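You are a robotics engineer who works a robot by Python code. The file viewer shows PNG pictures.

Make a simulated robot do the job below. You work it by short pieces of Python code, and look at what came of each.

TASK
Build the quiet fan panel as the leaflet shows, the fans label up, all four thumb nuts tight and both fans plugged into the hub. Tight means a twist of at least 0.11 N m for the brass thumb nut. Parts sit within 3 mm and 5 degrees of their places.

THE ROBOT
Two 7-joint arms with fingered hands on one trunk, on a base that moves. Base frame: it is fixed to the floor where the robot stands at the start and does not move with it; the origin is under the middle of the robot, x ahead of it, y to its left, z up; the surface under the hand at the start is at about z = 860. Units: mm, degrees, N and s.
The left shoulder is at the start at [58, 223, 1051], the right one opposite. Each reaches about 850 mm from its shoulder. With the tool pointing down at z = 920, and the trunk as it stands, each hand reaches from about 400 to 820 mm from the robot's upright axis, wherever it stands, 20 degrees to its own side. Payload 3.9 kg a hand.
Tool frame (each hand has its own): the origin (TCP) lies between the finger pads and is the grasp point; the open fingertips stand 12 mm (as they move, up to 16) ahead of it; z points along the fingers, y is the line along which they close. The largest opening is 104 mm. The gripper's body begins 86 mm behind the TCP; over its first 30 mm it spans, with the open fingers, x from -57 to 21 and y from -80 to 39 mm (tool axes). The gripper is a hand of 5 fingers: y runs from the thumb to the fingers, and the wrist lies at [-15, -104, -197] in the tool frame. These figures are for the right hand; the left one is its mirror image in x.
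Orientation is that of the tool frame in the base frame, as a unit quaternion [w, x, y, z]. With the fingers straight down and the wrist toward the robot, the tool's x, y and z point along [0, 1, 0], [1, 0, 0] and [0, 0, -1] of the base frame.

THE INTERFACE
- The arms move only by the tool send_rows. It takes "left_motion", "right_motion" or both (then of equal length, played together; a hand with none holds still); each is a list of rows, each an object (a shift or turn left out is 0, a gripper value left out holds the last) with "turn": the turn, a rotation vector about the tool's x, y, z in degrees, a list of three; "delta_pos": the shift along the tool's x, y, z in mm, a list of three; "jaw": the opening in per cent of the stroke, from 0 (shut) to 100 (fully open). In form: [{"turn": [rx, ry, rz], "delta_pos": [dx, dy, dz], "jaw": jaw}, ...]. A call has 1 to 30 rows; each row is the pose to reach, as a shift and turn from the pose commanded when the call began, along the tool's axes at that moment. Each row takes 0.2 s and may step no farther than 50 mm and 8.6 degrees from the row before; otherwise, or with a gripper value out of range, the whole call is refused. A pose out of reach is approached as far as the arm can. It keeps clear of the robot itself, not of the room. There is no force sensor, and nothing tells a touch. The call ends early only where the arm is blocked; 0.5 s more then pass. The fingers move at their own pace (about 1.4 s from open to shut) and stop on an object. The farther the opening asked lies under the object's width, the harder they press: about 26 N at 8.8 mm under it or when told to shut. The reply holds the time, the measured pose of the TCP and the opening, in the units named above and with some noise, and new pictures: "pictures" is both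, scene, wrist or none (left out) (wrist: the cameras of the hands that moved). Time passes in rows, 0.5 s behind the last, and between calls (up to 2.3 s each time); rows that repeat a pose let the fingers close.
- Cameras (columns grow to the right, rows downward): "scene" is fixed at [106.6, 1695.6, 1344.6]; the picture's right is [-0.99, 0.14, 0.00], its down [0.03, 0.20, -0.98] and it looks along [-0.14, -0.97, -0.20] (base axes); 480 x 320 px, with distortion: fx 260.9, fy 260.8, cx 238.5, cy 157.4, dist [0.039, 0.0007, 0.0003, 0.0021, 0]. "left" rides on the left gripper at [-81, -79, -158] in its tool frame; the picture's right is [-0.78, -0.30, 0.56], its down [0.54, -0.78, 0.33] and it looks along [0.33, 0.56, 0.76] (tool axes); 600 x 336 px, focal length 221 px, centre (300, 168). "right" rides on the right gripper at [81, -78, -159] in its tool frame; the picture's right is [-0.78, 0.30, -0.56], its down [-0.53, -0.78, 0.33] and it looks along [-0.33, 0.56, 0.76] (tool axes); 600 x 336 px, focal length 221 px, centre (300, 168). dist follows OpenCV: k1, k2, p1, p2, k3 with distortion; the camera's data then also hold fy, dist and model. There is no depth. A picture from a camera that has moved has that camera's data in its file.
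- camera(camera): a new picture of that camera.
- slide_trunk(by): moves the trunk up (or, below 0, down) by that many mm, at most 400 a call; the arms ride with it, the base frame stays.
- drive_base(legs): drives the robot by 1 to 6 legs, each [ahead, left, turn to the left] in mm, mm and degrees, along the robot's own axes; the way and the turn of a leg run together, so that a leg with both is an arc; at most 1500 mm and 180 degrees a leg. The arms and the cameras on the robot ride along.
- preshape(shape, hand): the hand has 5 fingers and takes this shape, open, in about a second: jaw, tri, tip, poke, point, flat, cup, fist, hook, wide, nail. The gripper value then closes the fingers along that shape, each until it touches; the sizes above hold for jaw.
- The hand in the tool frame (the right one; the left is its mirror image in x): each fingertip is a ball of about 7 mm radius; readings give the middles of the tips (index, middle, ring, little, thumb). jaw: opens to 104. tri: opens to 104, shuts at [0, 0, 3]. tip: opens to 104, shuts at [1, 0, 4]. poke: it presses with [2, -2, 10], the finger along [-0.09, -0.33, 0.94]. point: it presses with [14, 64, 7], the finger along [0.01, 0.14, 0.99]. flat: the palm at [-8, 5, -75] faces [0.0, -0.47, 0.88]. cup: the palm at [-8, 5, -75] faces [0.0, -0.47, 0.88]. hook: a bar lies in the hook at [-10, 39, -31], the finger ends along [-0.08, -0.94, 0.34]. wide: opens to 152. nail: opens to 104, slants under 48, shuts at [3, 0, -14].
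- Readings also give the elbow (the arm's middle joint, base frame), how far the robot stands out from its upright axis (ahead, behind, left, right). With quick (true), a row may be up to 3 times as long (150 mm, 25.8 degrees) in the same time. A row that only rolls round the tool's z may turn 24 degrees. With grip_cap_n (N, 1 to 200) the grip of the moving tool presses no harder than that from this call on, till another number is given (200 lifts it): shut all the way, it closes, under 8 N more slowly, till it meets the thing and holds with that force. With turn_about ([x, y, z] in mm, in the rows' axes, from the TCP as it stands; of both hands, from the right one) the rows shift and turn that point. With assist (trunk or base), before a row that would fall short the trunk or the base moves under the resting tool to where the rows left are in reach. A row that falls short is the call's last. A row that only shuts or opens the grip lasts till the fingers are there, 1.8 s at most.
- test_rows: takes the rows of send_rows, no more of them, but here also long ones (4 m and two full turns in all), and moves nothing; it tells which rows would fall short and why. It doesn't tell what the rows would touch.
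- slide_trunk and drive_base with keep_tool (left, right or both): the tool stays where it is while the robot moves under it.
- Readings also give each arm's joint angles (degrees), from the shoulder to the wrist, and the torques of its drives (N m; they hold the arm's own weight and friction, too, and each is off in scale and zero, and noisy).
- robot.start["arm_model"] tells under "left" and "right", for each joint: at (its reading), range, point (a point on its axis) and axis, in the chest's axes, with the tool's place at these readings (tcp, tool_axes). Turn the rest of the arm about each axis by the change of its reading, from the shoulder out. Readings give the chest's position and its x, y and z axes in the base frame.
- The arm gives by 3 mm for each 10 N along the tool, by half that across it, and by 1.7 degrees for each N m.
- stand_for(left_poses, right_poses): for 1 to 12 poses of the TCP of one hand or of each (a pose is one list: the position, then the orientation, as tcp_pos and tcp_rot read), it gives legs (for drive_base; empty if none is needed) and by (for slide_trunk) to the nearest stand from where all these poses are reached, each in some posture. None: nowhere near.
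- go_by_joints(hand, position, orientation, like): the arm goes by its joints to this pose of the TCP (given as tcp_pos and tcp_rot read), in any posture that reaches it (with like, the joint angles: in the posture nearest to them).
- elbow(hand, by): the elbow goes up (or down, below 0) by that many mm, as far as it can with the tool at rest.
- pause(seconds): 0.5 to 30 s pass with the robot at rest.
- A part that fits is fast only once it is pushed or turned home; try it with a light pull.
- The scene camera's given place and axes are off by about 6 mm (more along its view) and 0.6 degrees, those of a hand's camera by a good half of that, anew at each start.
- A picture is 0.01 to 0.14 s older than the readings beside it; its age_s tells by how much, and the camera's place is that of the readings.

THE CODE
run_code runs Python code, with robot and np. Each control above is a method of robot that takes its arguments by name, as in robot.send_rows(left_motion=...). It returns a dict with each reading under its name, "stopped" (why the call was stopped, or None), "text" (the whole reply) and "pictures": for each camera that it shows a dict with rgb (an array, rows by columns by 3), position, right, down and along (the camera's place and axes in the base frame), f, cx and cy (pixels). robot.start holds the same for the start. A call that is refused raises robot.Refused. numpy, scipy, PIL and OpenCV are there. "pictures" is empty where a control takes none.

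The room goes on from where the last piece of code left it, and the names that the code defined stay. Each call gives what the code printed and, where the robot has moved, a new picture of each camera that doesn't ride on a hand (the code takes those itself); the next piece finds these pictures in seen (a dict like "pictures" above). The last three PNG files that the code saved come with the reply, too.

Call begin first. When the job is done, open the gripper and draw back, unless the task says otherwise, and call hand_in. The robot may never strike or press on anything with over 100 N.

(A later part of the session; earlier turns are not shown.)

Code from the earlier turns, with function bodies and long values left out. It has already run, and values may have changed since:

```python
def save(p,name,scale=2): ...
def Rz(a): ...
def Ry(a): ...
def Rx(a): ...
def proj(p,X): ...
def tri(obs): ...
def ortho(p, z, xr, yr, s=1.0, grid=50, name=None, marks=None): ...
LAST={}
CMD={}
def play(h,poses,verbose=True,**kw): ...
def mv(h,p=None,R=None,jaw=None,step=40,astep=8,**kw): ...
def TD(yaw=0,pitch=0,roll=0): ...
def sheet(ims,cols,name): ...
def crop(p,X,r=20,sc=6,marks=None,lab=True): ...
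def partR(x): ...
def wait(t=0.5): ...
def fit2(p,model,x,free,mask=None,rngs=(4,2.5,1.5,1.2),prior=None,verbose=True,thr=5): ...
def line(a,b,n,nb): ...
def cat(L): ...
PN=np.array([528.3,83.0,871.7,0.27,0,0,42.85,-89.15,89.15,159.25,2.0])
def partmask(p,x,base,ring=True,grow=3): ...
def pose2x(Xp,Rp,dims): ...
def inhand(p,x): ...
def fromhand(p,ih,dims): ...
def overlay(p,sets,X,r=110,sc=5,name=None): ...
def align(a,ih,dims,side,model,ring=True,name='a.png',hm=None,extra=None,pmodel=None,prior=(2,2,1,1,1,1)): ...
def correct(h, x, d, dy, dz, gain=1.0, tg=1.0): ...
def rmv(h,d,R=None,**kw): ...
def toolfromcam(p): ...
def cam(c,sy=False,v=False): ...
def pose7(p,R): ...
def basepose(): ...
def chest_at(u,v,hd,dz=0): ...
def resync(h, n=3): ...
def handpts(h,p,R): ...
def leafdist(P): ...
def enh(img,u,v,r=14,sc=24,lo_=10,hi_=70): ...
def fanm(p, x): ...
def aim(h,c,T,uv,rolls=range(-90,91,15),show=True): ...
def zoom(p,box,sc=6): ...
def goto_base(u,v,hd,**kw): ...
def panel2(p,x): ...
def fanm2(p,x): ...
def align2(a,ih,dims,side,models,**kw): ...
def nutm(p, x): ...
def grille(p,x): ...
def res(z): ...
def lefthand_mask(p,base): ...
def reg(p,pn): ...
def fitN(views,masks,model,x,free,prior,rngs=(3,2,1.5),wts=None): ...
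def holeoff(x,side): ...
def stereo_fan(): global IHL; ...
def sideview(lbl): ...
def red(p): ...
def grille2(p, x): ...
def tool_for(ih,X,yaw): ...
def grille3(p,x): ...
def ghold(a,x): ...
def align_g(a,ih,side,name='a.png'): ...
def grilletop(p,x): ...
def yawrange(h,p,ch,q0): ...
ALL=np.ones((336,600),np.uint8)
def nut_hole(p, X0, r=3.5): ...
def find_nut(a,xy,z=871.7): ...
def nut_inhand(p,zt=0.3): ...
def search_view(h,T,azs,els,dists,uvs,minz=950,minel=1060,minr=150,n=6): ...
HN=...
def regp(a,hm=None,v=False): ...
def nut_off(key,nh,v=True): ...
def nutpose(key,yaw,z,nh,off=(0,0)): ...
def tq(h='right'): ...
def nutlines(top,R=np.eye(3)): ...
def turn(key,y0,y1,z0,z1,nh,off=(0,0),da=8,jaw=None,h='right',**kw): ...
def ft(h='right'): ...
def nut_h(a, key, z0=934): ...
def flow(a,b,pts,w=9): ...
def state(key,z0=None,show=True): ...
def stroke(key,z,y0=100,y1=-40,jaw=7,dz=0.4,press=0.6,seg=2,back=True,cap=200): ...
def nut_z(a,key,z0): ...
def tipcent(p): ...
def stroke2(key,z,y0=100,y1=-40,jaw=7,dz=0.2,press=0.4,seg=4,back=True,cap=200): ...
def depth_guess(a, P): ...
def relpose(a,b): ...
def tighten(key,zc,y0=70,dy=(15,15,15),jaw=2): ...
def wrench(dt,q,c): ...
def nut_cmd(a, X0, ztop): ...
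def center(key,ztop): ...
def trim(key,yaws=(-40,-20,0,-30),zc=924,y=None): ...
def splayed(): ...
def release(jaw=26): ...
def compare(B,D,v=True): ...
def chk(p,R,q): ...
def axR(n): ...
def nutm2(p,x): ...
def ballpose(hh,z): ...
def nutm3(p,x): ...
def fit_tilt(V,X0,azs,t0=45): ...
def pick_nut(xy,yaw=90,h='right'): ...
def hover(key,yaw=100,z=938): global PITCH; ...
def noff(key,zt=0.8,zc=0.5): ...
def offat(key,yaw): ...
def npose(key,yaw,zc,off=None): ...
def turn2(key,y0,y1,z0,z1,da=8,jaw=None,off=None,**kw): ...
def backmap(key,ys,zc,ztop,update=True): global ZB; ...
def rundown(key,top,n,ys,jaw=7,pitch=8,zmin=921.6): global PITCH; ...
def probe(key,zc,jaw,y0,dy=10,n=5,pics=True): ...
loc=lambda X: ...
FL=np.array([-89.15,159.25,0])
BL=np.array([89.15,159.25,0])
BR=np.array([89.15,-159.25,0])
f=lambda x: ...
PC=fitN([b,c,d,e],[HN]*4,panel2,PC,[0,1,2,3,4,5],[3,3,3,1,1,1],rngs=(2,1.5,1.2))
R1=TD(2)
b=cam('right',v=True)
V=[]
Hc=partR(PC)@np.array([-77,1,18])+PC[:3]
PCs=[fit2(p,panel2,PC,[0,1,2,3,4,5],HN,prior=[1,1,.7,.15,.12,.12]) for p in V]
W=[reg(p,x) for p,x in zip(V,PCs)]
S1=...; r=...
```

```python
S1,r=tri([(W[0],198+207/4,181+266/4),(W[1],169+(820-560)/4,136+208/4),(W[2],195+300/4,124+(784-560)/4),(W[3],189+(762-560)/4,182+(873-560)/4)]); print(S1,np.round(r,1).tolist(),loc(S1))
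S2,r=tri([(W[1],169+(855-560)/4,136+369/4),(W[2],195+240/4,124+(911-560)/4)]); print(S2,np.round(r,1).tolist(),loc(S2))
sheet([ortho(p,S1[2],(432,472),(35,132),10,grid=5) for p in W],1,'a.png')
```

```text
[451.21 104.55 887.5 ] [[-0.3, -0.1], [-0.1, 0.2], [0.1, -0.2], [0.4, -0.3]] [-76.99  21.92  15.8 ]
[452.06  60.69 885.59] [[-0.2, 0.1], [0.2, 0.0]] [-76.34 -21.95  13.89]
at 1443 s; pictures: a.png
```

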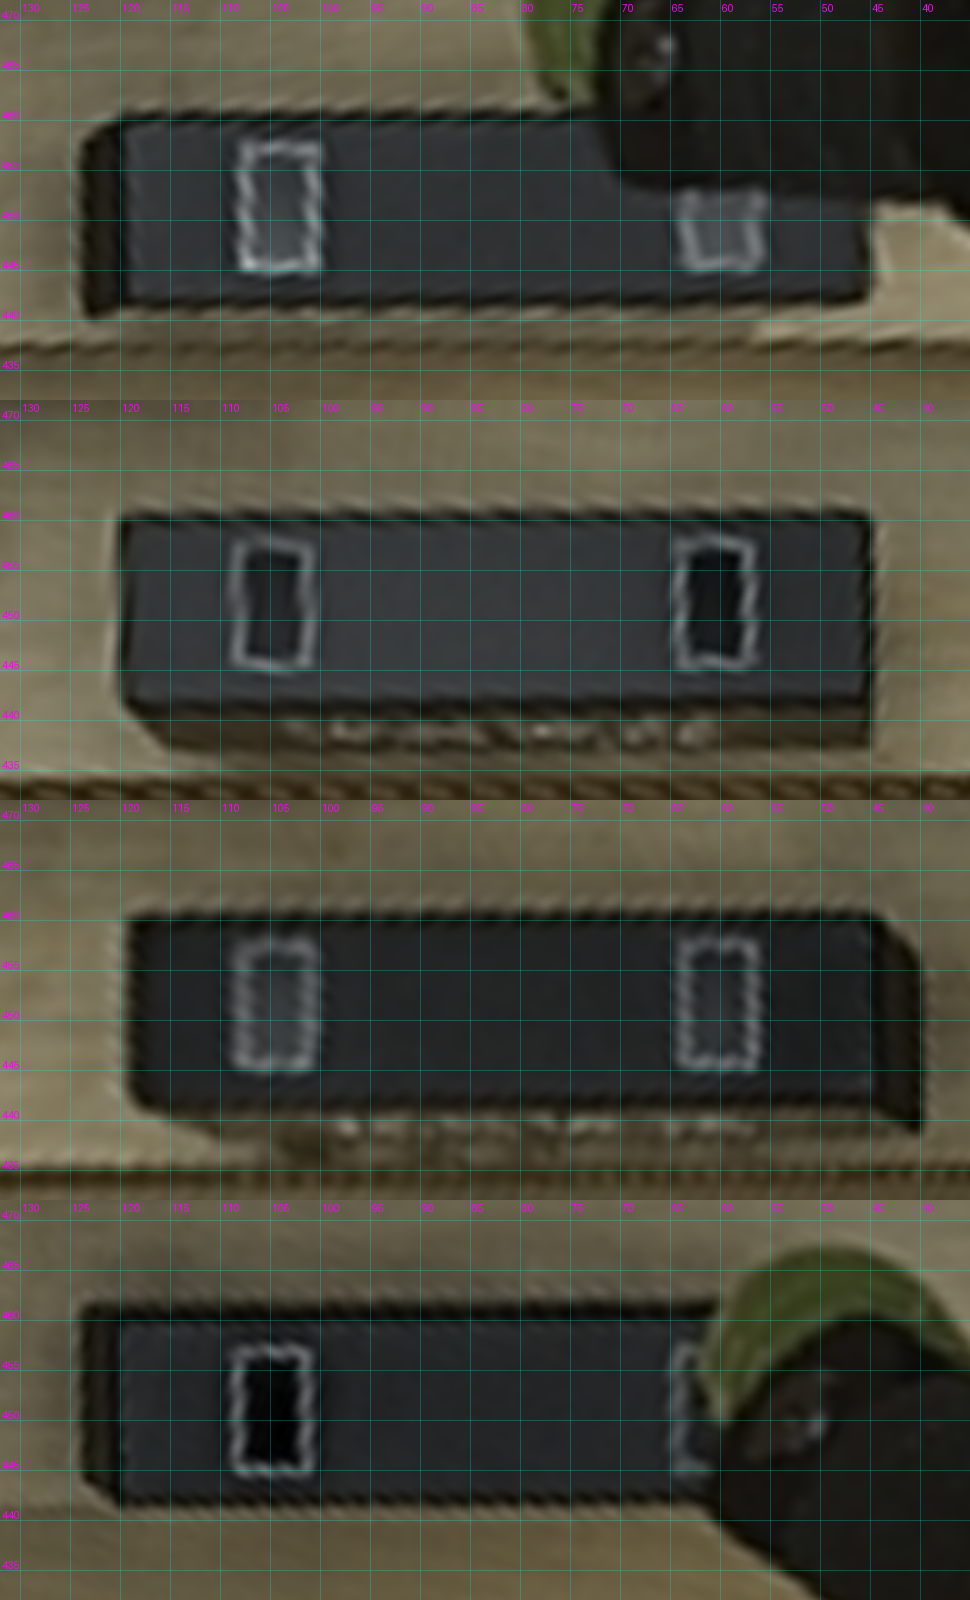

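```python
SOCK={1:np.array([-77,22,16.]),2:np.array([-77,-22,16.])}
def hubpose(pn,dz=0,lean=25):
    Rp_=Rz(pn[3])@Rx(pn[4]); R=Rp_@Ry(-lean)@TD(90)
    c=partR(pn)@np.array([-77,0,9.0])+pn[:3]+[0,0,dz]
    return c-R@np.array([0,-1,3.5]),R
p,R=hubpose(PC); print(p,R,chk(p,R,None)[1]); p2,R2=hubpose(PN); print(chk(p2,R2,None)[1])
DD=np.array([-0.8,1.8,0])
mv('right',[480,45,980],TD(40),jaw=88,verbose=False); mv('right',p+DD+[0,0,45],R); wait(0.5)
a=cam('right',v=True); save(a,'a.png'); print(np.array(LAST['right_fingertips']))
x=fit2(a,panel2,PC,[0,1,2,3],HN,prior=[1,1,.7,.15]); print('hub in tool',a['tool'][1].T@(partR(x)@np.array([-77,0,9.0+45])+x[:3]-a['tool'][0]))
```

```text
[474.18  45.64 887.53] [[-0.89 -0.16  0.42]
 [-0.16  0.99  0.04]
 [-0.42 -0.03 -0.91]] e 0.2 hand 221 arm 393 q [ 129.   68. -129.  123.  115.  -37.  -69.] elbow [ 219. -278. 1146.]
e 0.3 hand 256 arm 428 q [ 132.   64. -134.  133.   91.  -28.  -34.] elbow [ 232. -268. 1163.]
right t 1448.0 pos [473.36  45.41 932.4 ] err [-0.02 -2.03 -0.13] aerr [0.17 0.21 0.05] gap 93.8 q [121.0, 70.8, -108.9, 123.0, 114.6, -49.3, -63.5]
pic 549 tool [474.8   45.21 932.16] -cmd [ 1.42 -2.23 -0.37] [ 0.12  0.24 -0.08]
[[  0.5  53.3   3.6]
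 [ -9.   -3.1 -47.9]
 [-25.3  -6.5 -55.7]
 [-37.4  -8.3 -61.4]
 [ -0.2 -54.2   3.2]]
fit [557.02  69.4  866.83   9.14  -1.8   -0.15  42.85 -89.15  89.15 159.25   2.  ] n 62 med 0.046 sd [0.16 0.4  0.24 0.04]
hub in tool [-2.45 12.85 13.47]
at 1449 s; pictures: scene, a.png
```

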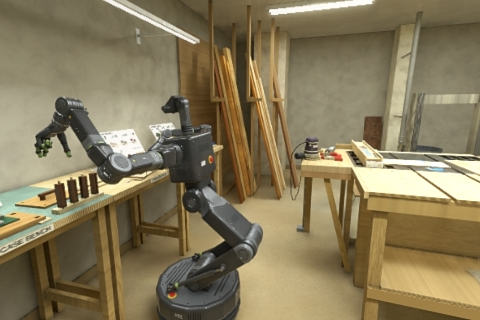

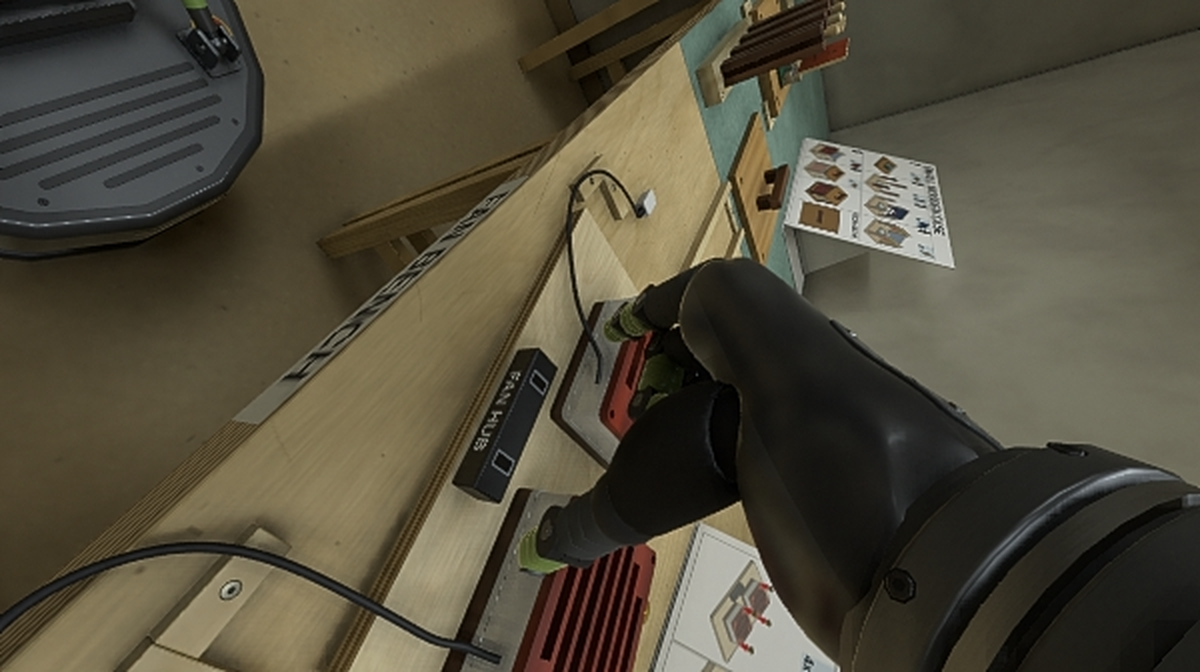

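```python
from scipy.ndimage import map_coordinates, gaussian_filter
from scipy.optimize import minimize
def rect(cx,cy,hx,hy,z,n=10):
    t=np.linspace(-1,1,n); o=np.ones(n)
    return np.vstack([np.c_[cx+hx*t,cy+hy*o,z*o],np.c_[cx+hx*t,cy-hy*o,z*o],np.c_[cx+hx*o,cy+hy*t,z*o],np.c_[cx-hx*o,cy+hy*t,z*o]])
def hublines(pn):
    f=lambda X:X@partR(pn).T+pn[:3]
    return [(f(rect(-77,0,10,38,16,25)),(255,0,0)),(f(rect(-77,0,10,38,0,25)),(0,255,255)),(f(np.vstack([rect(-77,s*22,6.2,3.4,16) for s in (1,-1)])),(255,255,0))]
def sockfit(p,pn,which=(1,2),span=3):
    g=p['rgb'].astype(float).mean(2); g=gaussian_filter(g,0.5)-gaussian_filter(g,2.0)
    X=np.vstack([rect(*SOCK[k][:2],6.2,3.4,16,12) for k in which])@partR(pn).T+pn[:3]
    def cost(d):
        uv=proj(p,X+[d[0],d[1],0]); return -np.clip(map_coordinates(g,[uv[:,1]-.5,uv[:,0]-.5],order=3,prefilter=False),-15,25).mean()
    G=[(cost((i,j)),i,j) for i in np.arange(-span,span+.1,0.75) for j in np.arange(-span,span+.1,0.75)]
    s=minimize(cost,min(G)[1:],method='Nelder-Mead',options=dict(xatol=0.02,fatol=0.01,initial_simplex=np.array(min(G)[1:])+np.array([[0,0],[.5,0],[0,.5]]))); return s.x,-s.fun
d,sc=sockfit(a,PC); print(d,sc); x=PC.copy(); x[:2]+=d
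print('hub in tool',a['tool'][1].T@(partR(x)@np.array([-77,0,9.0+45])+x[:3]-a['tool'][0]))
overlay(a,hublines(x),Hc,55,7).save('a.png')
for w in W: print(sockfit(w,PN,(1,)))
```

```text
[0.92 0.08] 16.362990200816796
hub in tool [-0.42  0.86  3.24]
(array([ 0.03, -0.52]), np.float64(21.67681313989785))
(array([0.23, 0.02]), np.float64(15.057353110226854))
(array([ 0.22, -0.32]), np.float64(13.415814353843245))
(array([-0.28,  0.18]), np.float64(20.604342486184247))
at 1449 s; pictures: a.png
```

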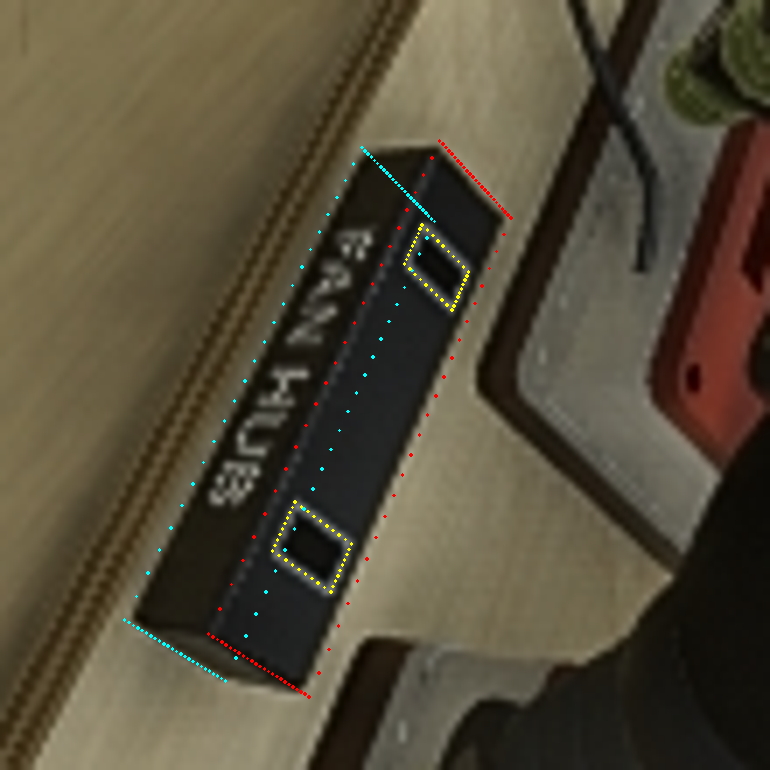

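```python
DD=DD+np.array([0.3,0.7,0])
mv('right',p+DD,R,step=7); a=cam('right',v=True)
mv('right',jaw=64,grip_cap_n=200,verbose=False); wait(0.8); print(np.array(LAST['right_fingertips'])[[0,4]].ravel(),LAST['right_finger_gap']); b=cam('right',v=True)
rmv('right',[0,0,14],step=2.5); print(np.array(LAST['right_fingertips'])[[0,4]].ravel()); c=cam('right',v=True)
sheet([zoom(q,(190,90,370,300),3) for q in (a,b,c)],3,'a.png'); save(c,'b.png')
```

```text
right t 1450.3 pos [475.11  45.45 887.6 ] err [ 1.42 -2.69  0.07] aerr [0.17 0.21 0.05] gap 93.7 q [115.0, 70.6, -111.0, 123.3, 109.8, -43.8, -64.9]
pic 550 tool [475.77  46.14 887.57] -cmd [ 2.09 -2.    0.03] [ 0.04  0.27 -0.06]
[ -1.   40.    5.3   0.9 -43.9   4.5] 76.1
pic 551 tool [475.4   45.27 888.93] -cmd [ 1.71 -2.87  1.4 ] [ 0.28  0.11 -0.07]
right t 1454.1 pos [475.2   45.49 900.4 ] err [ 1.52 -2.65 -1.13] aerr [ 0.12  0.06 -0.1 ] gap 75.9 q [116.2, 70.9, -109.5, 123.6, 110.6, -45.5, -64.1]
[ -0.2  41.5   5.    0.5 -43.7   4.1]
pic 552 tool [475.7   45.9  902.03] -cmd [ 2.02 -2.24  0.49] [ 0.14 -0.04 -0.07]
at 1454 s; pictures: scene, a.png, b.png
```

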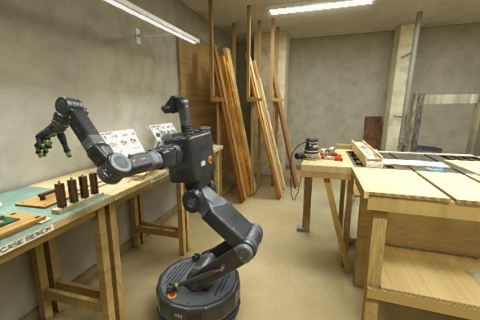

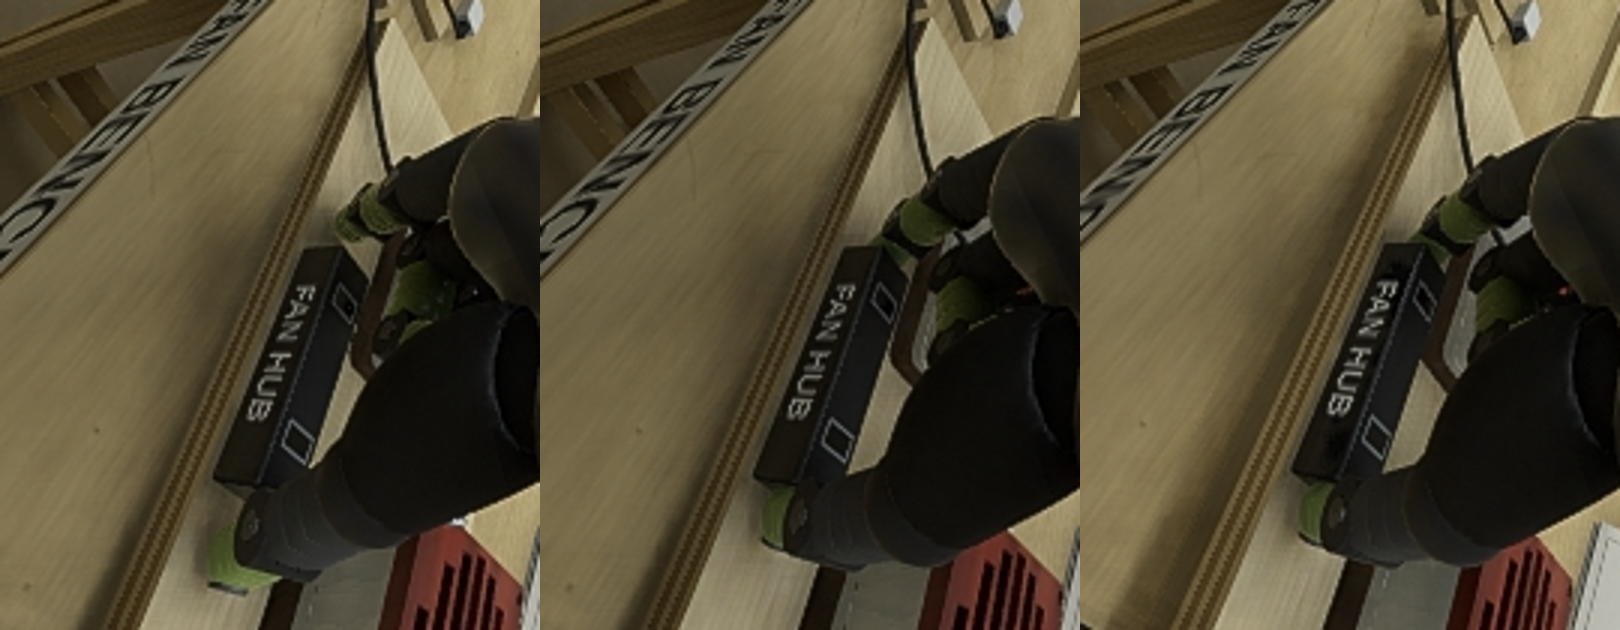

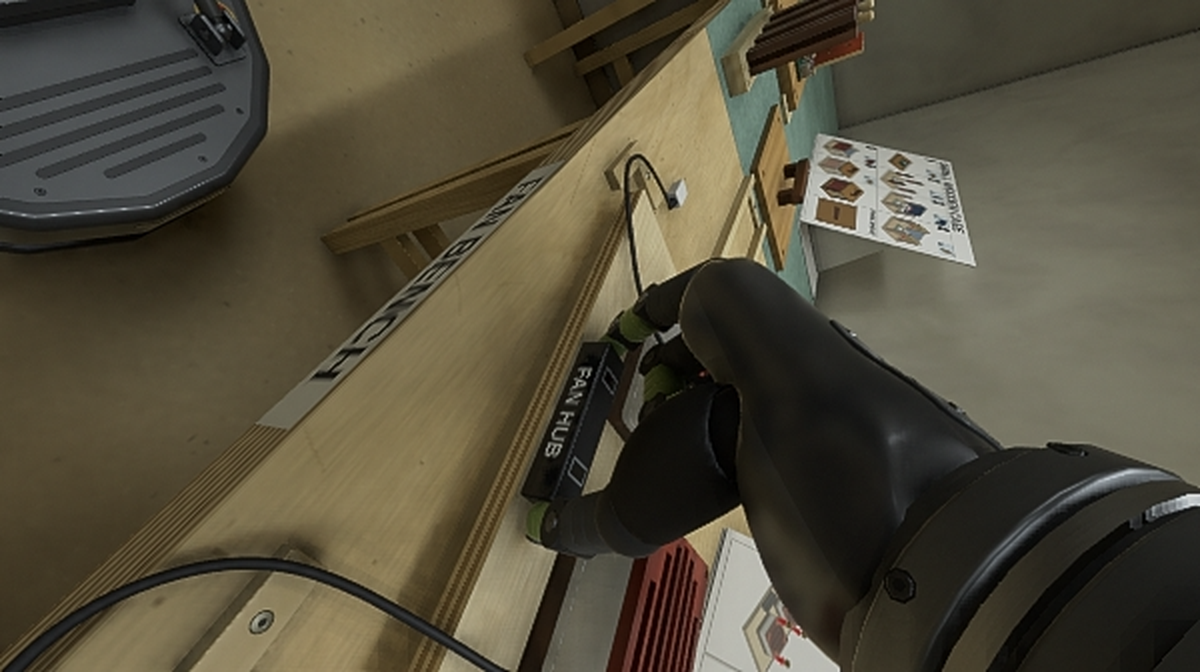

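```python
def rigid(c,ang,t,n,pose=None):
    p0,R0=pose or CMD['right']; P=[]; c=np.array([c[0],c[1],0.])
    for i in range(1,n+1):
        s=i/n; Q=Rz(ang*s); P.append((Q@(p0-c)+c+np.array(t)*s,Q@R0,None))
    return P
play('right',rigid((613,230),-8.9,(-1.0,4,0),18)); print(np.array(LAST['right_fingertips'])[[0,4]].ravel())
d=cam('right',v=True); save(d,'b.png')
def pan3(p,x):
    R=partR(x)
    L=[line((-89.15,-150,0),(-89.15,150,0),50,(0,0,0)),line((-89.15,-150,-12),(-89.15,150,-12),50,(0,0,0)),line((-80,159.25,0),(30,159.25,0),20,(0,0,0)),
       line((-87,-35,0.3),(-87,35,0.3),12,(0,0,0)),line((-87,38,2),(-87,38,14),6,(0,0,0)),line((-87,-38,2),(-87,-38,14),6,(0,0,0)),line((-85,38,16),(-70,38,16),6,(0,0,0))]
    X,T,N=cat(L); return X@R.T+x[:3],T@R.T,N@R.T
def panguess(a,yaw,rx,ry):
    tp,tR=a['tool']; x=np.r_[0,0,0,yaw,rx,ry,PN[6:]]; x[:3]=tp+tR@np.array([0,0.3,4.0])-partR(x)@np.array([-77,0,9.0]); return x
ims=[]
for q,y0 in ((c,9.18),(d,0.3)):
    x0=panguess(q,y0,-1.7,4.3); x=fit2(q,pan3,x0,[0,1,2,3,4,5],ALL,rngs=(3,2,1.5),prior=[2,2,2,2,1,1]); print(x0[:6])
    for nm,L in (('FL',FL),('BL',BL),('BR',BR),('FR',-BL)): print(nm,partR(x)@(L-[0,0,12])+x[:3],end=' ')
    print(); ims.append(overlay(q,[(pan3(q,x)[0],(255,0,0))],q['tool'][0],150,2))
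sheet(ims,2,'a.png')
```

```text
right t 1458.1 pos [446.99  74.27 900.4 ] err [ 0.77 -1.62 -1.13] aerr [ 0.33 -0.04 -0.2 ] gap 76.0 q [118.1, 70.0, -110.9, 134.1, 91.7, -41.8, -35.5]
[ -0.2  41.5   5.   -0.2 -44.3   4. ]
pic 553 tool [447.73  73.34 900.86] -cmd [ 1.5  -2.54 -0.67] [ 0.33  0.03 -0.2 ]
fit [552.09  57.87 881.62   9.11  -0.93   4.78  42.85 -89.15  89.15 159.25   2.  ] n 118 med 0.123 sd [0.31 0.54 0.84 0.18 0.15 0.37]
[552.52  58.24 883.65   9.18  -1.7    4.3 ]
FL [437.99 200.63 874.5 ] BL [613.43 228.78 859.65] BR [664.29 -85.59 864.82] FR [ 488.85 -113.74  879.67] 
fit [525.37  74.37 879.61   0.66  -0.94   4.83  42.85 -89.15  89.15 159.25   2.  ] n 110 med 0.057 sd [0.29 0.39 0.66 0.16 0.14 0.3 ]
[525.52  73.68 882.49   0.3   -1.7    4.3 ]
FL [433.48 232.35 872.55] BL [611.13 234.4  857.52] BR [615.25 -84.03 862.75] FR [437.59 -86.08 877.78]
at 1458 s; pictures: scene, b.png, a.png
```

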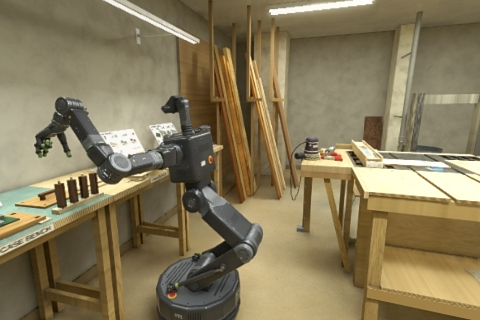

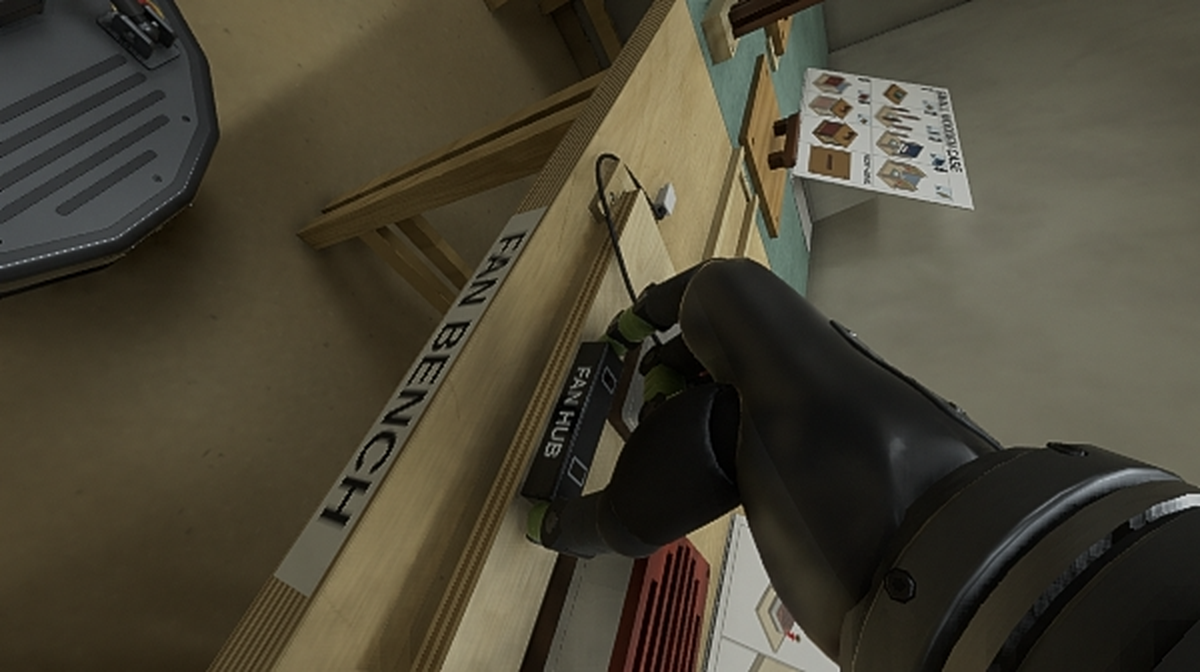

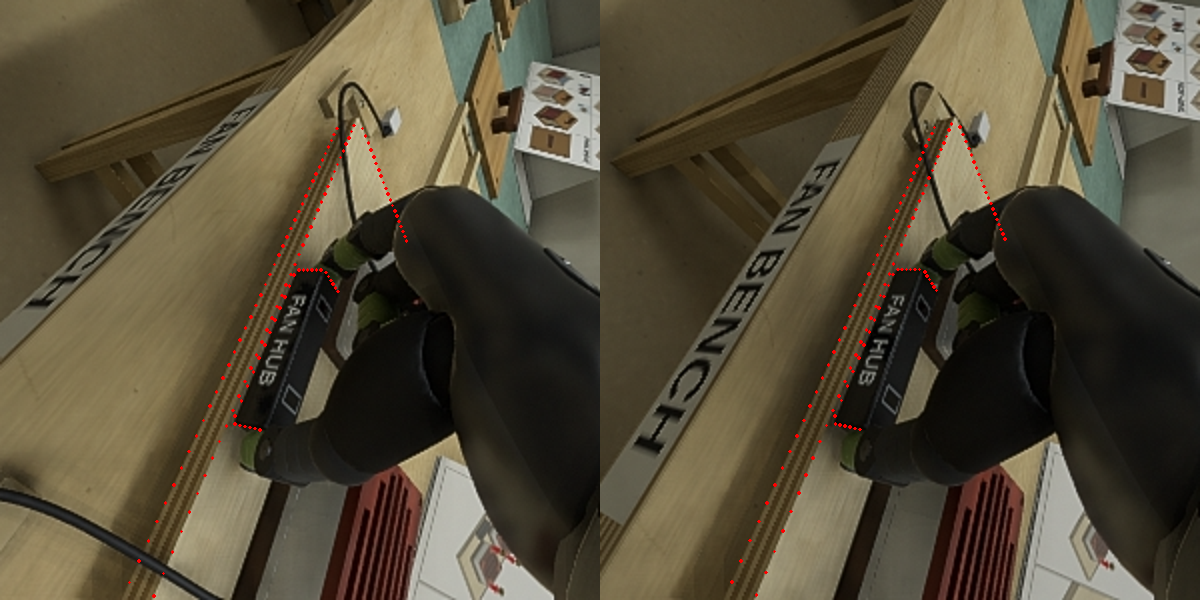

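```python
def pan_now(y0=0.3,rx=-0.5,ry=4.8):
    q=cam('right',v=True); x0=panguess(q,y0,rx,ry); x0[2]-=2; x=fit2(q,pan3,x0,[0,1,2,3,4,5],ALL,rngs=(3,2,1.5),prior=[2,2,2,2,1,1])
    for nm,L in (('FL',FL),('BL',BL),('BR',BR),('FR',-BL)): print(nm,partR(x)@(L-[0,0,12])+x[:3],end=' ')
    print(); return q,x
play('right',rigid((528,83),-0.2,(1.2,9.3,0),8),verbose=False); q1,x1=pan_now(); print(tq())
play('right',rigid((528,83),0,(2.8,0,0),3),verbose=False); q2,x2=pan_now(); print(tq())
sheet([overlay(q,[(pan3(q,x)[0],(255,0,0))],q['tool'][0],150,2) for q,x in ((q1,x1),(q2,x2))],2,'a.png')
```

```text
pic 554 tool [449.91  83.4  899.47] -cmd [ 2.51 -2.07 -2.07] [ 0.21  0.08 -0.23]
fit [527.28  83.01 877.87  -0.22  -0.96   5.12  42.85 -89.15  89.15 159.25   2.  ] n 112 med 0.077 sd [0.39 0.46 0.72 0.16 0.14 0.29]
FL [437.78 242.37 871.23] BL [615.36 241.7  855.31] BR [614.64 -76.75 860.61] FR [437.05 -76.08 876.53] 
[10.48 -3.45  7.79  1.32 -0.11  1.46 -0.15]
pic 555 tool [451.15  83.74 902.56] -cmd [ 0.95 -1.73  1.02] [ 0.22  0.09 -0.02]
fit [528.46  83.98 880.79   0.23  -0.9    5.16  42.85 -89.15  89.15 159.25   2.  ] n 112 med 0.068 sd [0.34 0.43 0.69 0.15 0.14 0.3 ]
FL [437.74 242.67 874.37] BL [615.32 243.37 858.34] BR [617.03 -75.08 863.32] FR [439.45 -75.79 879.35] 
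[10.39 -3.16  7.71  0.39 -0.08  1.36 -0.2 ]
at 1461 s; pictures: scene, a.png
```

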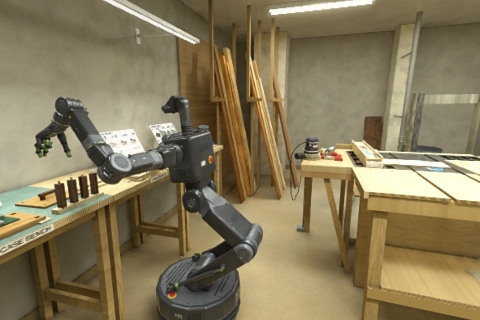

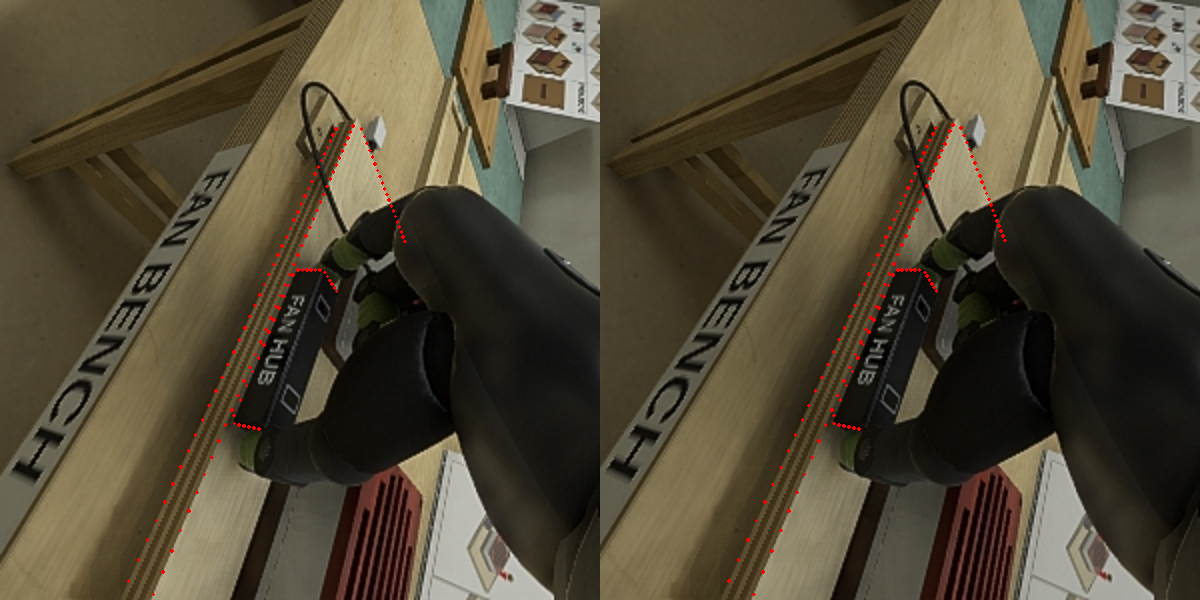

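```python
p0,R0=CMD['right']
mv('right',p0+[0.3,1.5,-5],Rx(1.8)@R0,step=1,verbose=False); q1,x1=pan_now(ry=3.3); print(tq())
sheet([overlay(q1,[(pan3(q1,x1)[0],(255,0,0))],q1['tool'][0],150,3),zoom(q1,(280,60,360,140),11)],2,'a.png')
```

```text
pic 556 tool [452.93  84.33 896.43] -cmd [ 2.43 -2.64 -0.11] [ 0.43 -0.06 -0.27]
fit [530.23  84.67 876.08   0.18   0.66   4.35  42.85 -89.15  89.15 159.25   2.  ] n 117 med 0.087 sd [0.36 0.5  0.82 0.18 0.16 0.38]
FL [440.05 243.75 872.71] BL [617.84 244.33 859.17] BR [618.58 -74.15 855.52] FR [440.8  -74.72 869.06] 
[ 9.87 -2.59  7.47  1.05 -0.05  1.63 -0.11]
at 1462 s; pictures: scene, a.png
```

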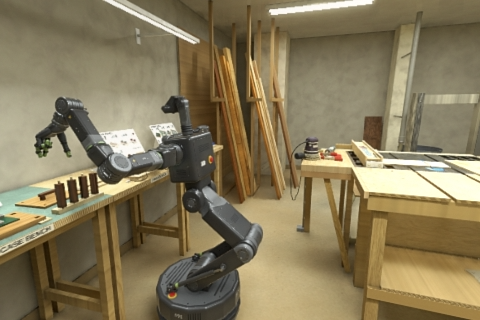

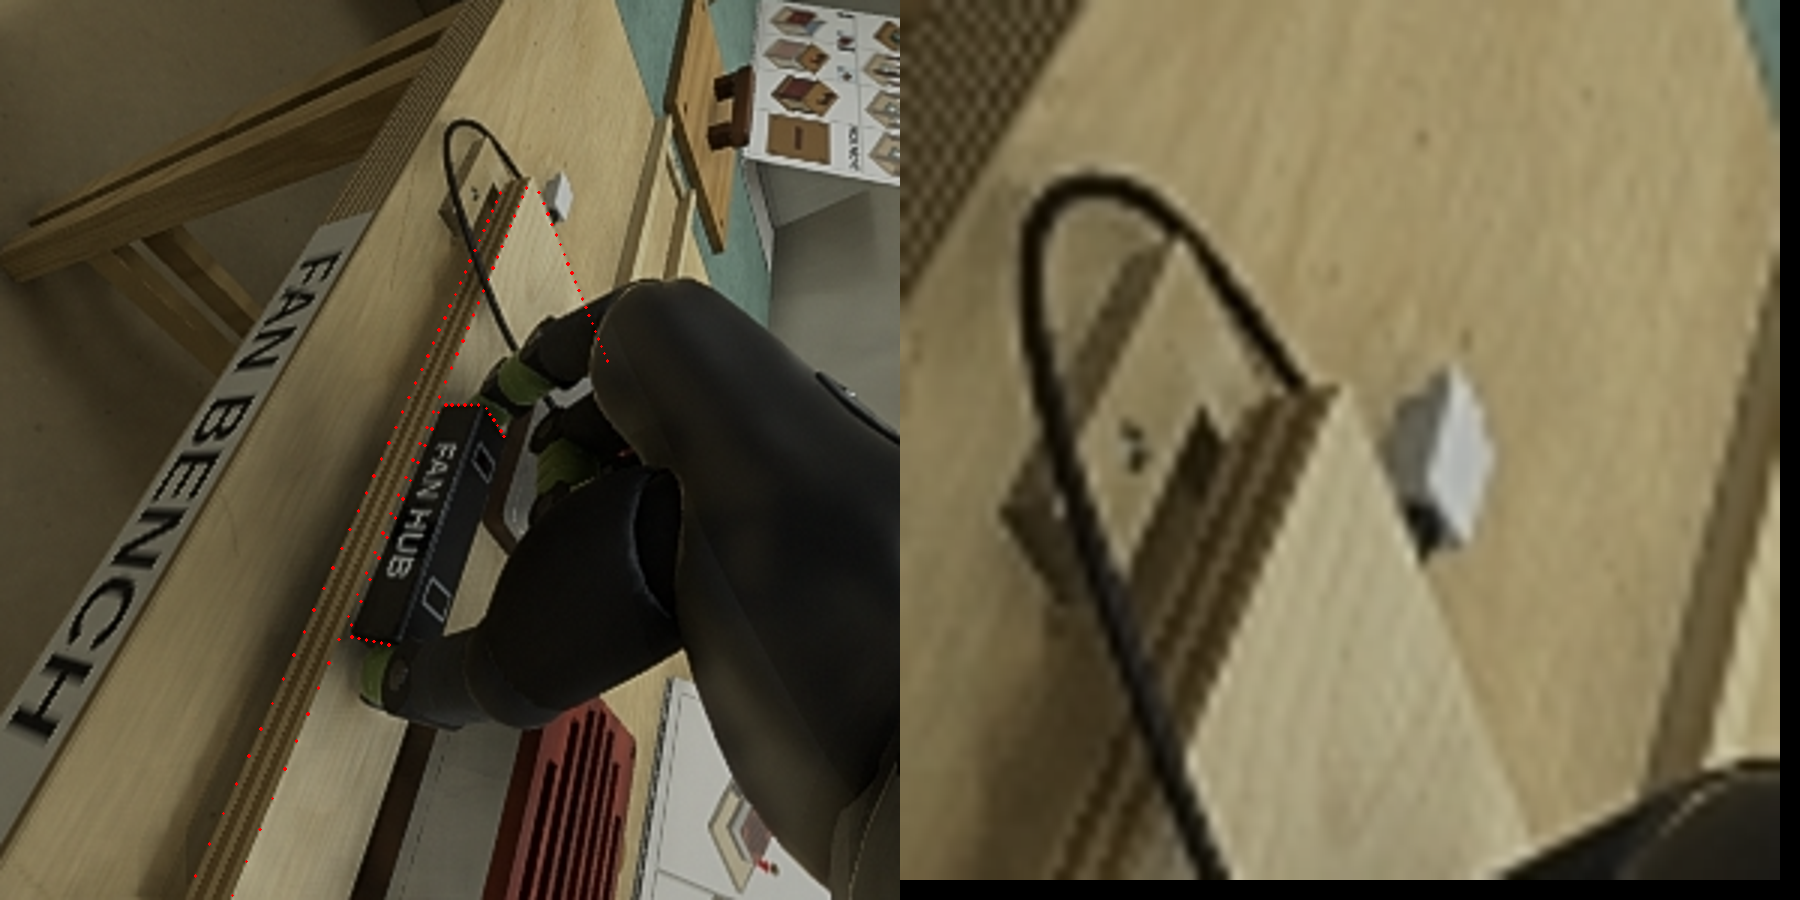

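```python
p0,R0=CMD['right']
mv('right',p0+[-0.8,-1.0,-2],step=1,verbose=False); mv('right',p0+[-1.2,-1.2,-11.5],step=1.5,verbose=False); q1,x1=pan_now(ry=0.5,rx=0); print(tq())
sheet([overlay(q1,[(pan3(q1,x1)[0],(255,0,0))],q1['tool'][0],150,3),zoom(q1,(280,60,360,140),11)],2,'a.png')
```

```text
pic 557 tool [449.99  85.18 891.16] -cmd [ 0.69 -0.59  6.12] [ 0.54 -0.42 -0.27]
fit [528.59  85.58 874.51   0.4    0.65   2.61  42.85 -89.15  89.15 159.25   2.  ] n 114 med 0.087 sd [0.39 0.5  0.83 0.18 0.16 0.39]
FL [437.95 244.32 868.38] BL [616.06 245.57 860.27] BR [618.14 -72.9  856.66] FR [440.03 -74.16 864.77] 
[ 5.26 -2.73  3.42  1.61  0.04  0.27 -0.09]
at 1465 s; pictures: scene, a.png
```

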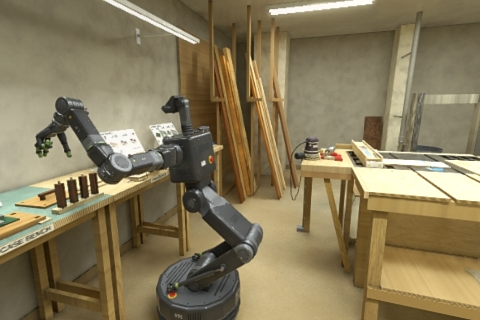

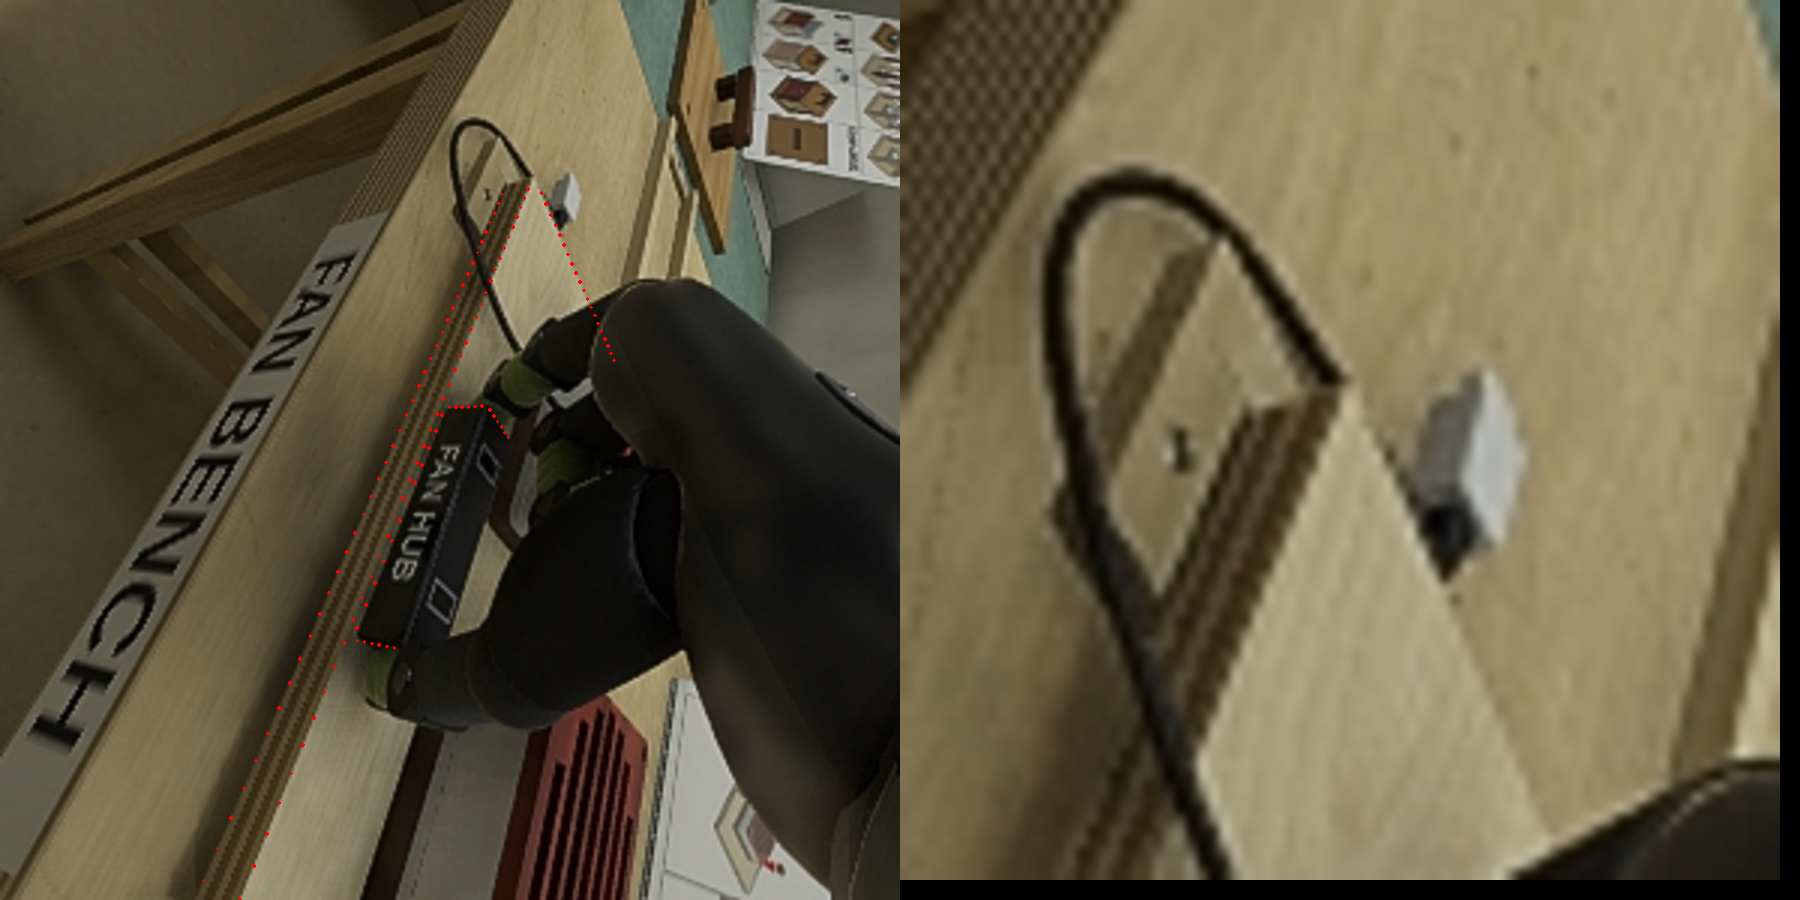

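```python
p0,R0=CMD['right']
mv('right',p0+[0,0,7.5],step=2,verbose=False); mv('right',p0+[0.8,-1.5,7.5],Rz(-0.15)@R0,step=1,verbose=False); q0,x0_=pan_now(ry=3,rx=0); print(tq())
mv('right',p0+[0.8,-1.5,3],step=1,verbose=False); q1,x1=pan_now(ry=1.5,rx=0); print(tq())
sheet([zoom(q0,(280,60,360,140),9),zoom(q1,(280,60,360,140),9)],2,'a.png')
```

```text
pic 558 tool [450.87  82.52 892.45] -cmd [ 0.77 -1.75 -0.08] [ 0.26  0.04 -0.04]
fit [528.68  84.02 873.46   0.85   0.54   3.    42.85 -89.15  89.15 159.25   2.  ] n 115 med 0.096 sd [0.37 0.46 0.72 0.16 0.14 0.31]
FL [436.75 242.03 867.63] BL [614.79 244.68 858.3 ] BR [619.36 -73.78 855.32] FR [441.32 -76.42 864.65] 
[10.91 -2.17  7.77  0.42 -0.1   1.3  -0.1 ]
pic 559 tool [450.23  84.56 889.99] -cmd [0.13 0.29 1.96] [ 0.29 -0.29 -0.03]
fit [527.7   85.13 872.9    0.72   0.39   2.57  42.85 -89.15  89.15 159.25   2.  ] n 119 med 0.097 sd [0.5  0.63 0.89 0.19 0.17 0.36]
FL [436.16 243.32 865.98] BL [614.27 245.55 858.  ] BR [618.17 -72.91 855.85] FR [440.06 -75.15 863.83] 
[ 6.95 -2.13  4.72  0.95 -0.21  0.67  0.  ]
at 1468 s; pictures: scene, a.png
```

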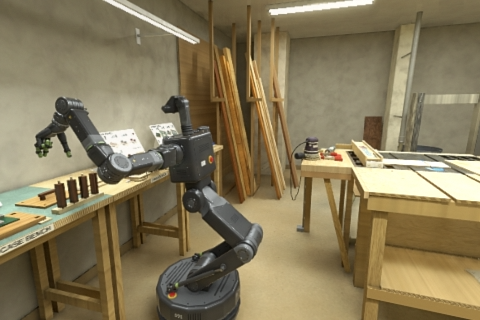

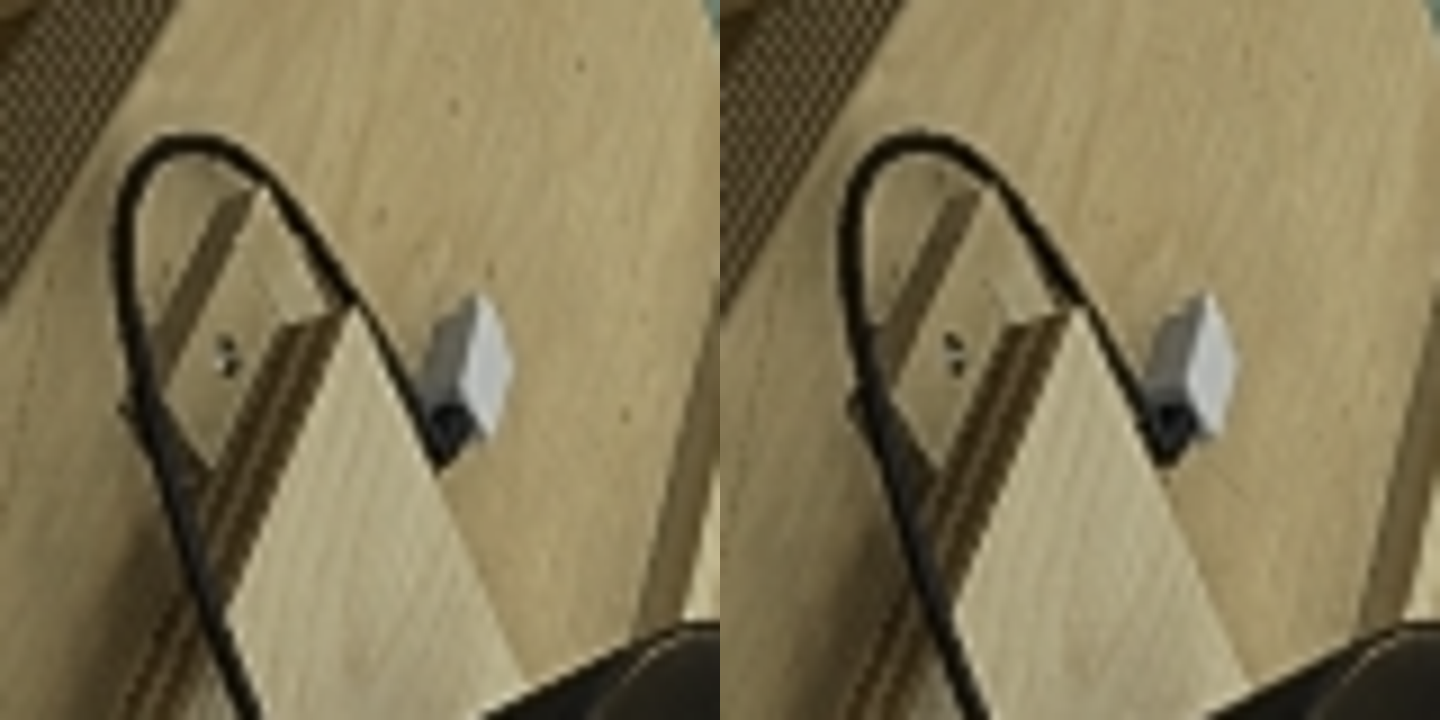

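```python
p0,R0=CMD['right']
mv('right',p0+[0,0,5.5],step=2,verbose=False); mv('right',p0+[2.2,0.4,5.5],Rz(-0.6)@R0,step=0.8,verbose=False); q0,x0_=pan_now(ry=3,rx=0); print(tq())
mv('right',p0+[2.0,0.4,0],step=1,verbose=False); q1,x1=pan_now(ry=1.5,rx=0); print(tq())
sheet([zoom(q0,(280,60,360,140),9),zoom(q1,(280,60,360,140),9)],2,'a.png')
```

```text
pic 560 tool [452.91  82.86 893.81] -cmd [ 0.61 -1.81  0.28] [0.28 0.1  0.09]
fit [529.49  83.11 875.18   0.33   0.27   3.18  42.85 -89.15  89.15 159.25   2.  ] n 112 med 0.083 sd [0.37 0.45 0.74 0.17 0.15 0.32]
FL [438.95 241.9  868.89] BL [616.97 242.91 859.  ] BR [618.7  -75.58 857.5 ] FR [440.67 -76.59 867.39] 
[10.56 -2.36  7.79  0.18 -0.23  1.3   0.05]
pic 561 tool [452.55  83.68 890.95] -cmd [ 0.45 -0.99  2.92] [ 0.05 -0.12 -0.11]
fit [530.21  84.26 874.33   0.41  -0.14   1.6   42.85 -89.15  89.15 159.25   2.  ] n 116 med 0.106 sd [0.37 0.44 0.74 0.16 0.15 0.34]
FL [439.6  242.83 864.43] BL [617.82 244.12 859.45] BR [620.14 -74.37 860.24] FR [441.92 -75.66 865.21] 
[ 8.85 -2.33  5.47  0.69 -0.17  0.77  0.07]
at 1472 s; pictures: scene, a.png
```

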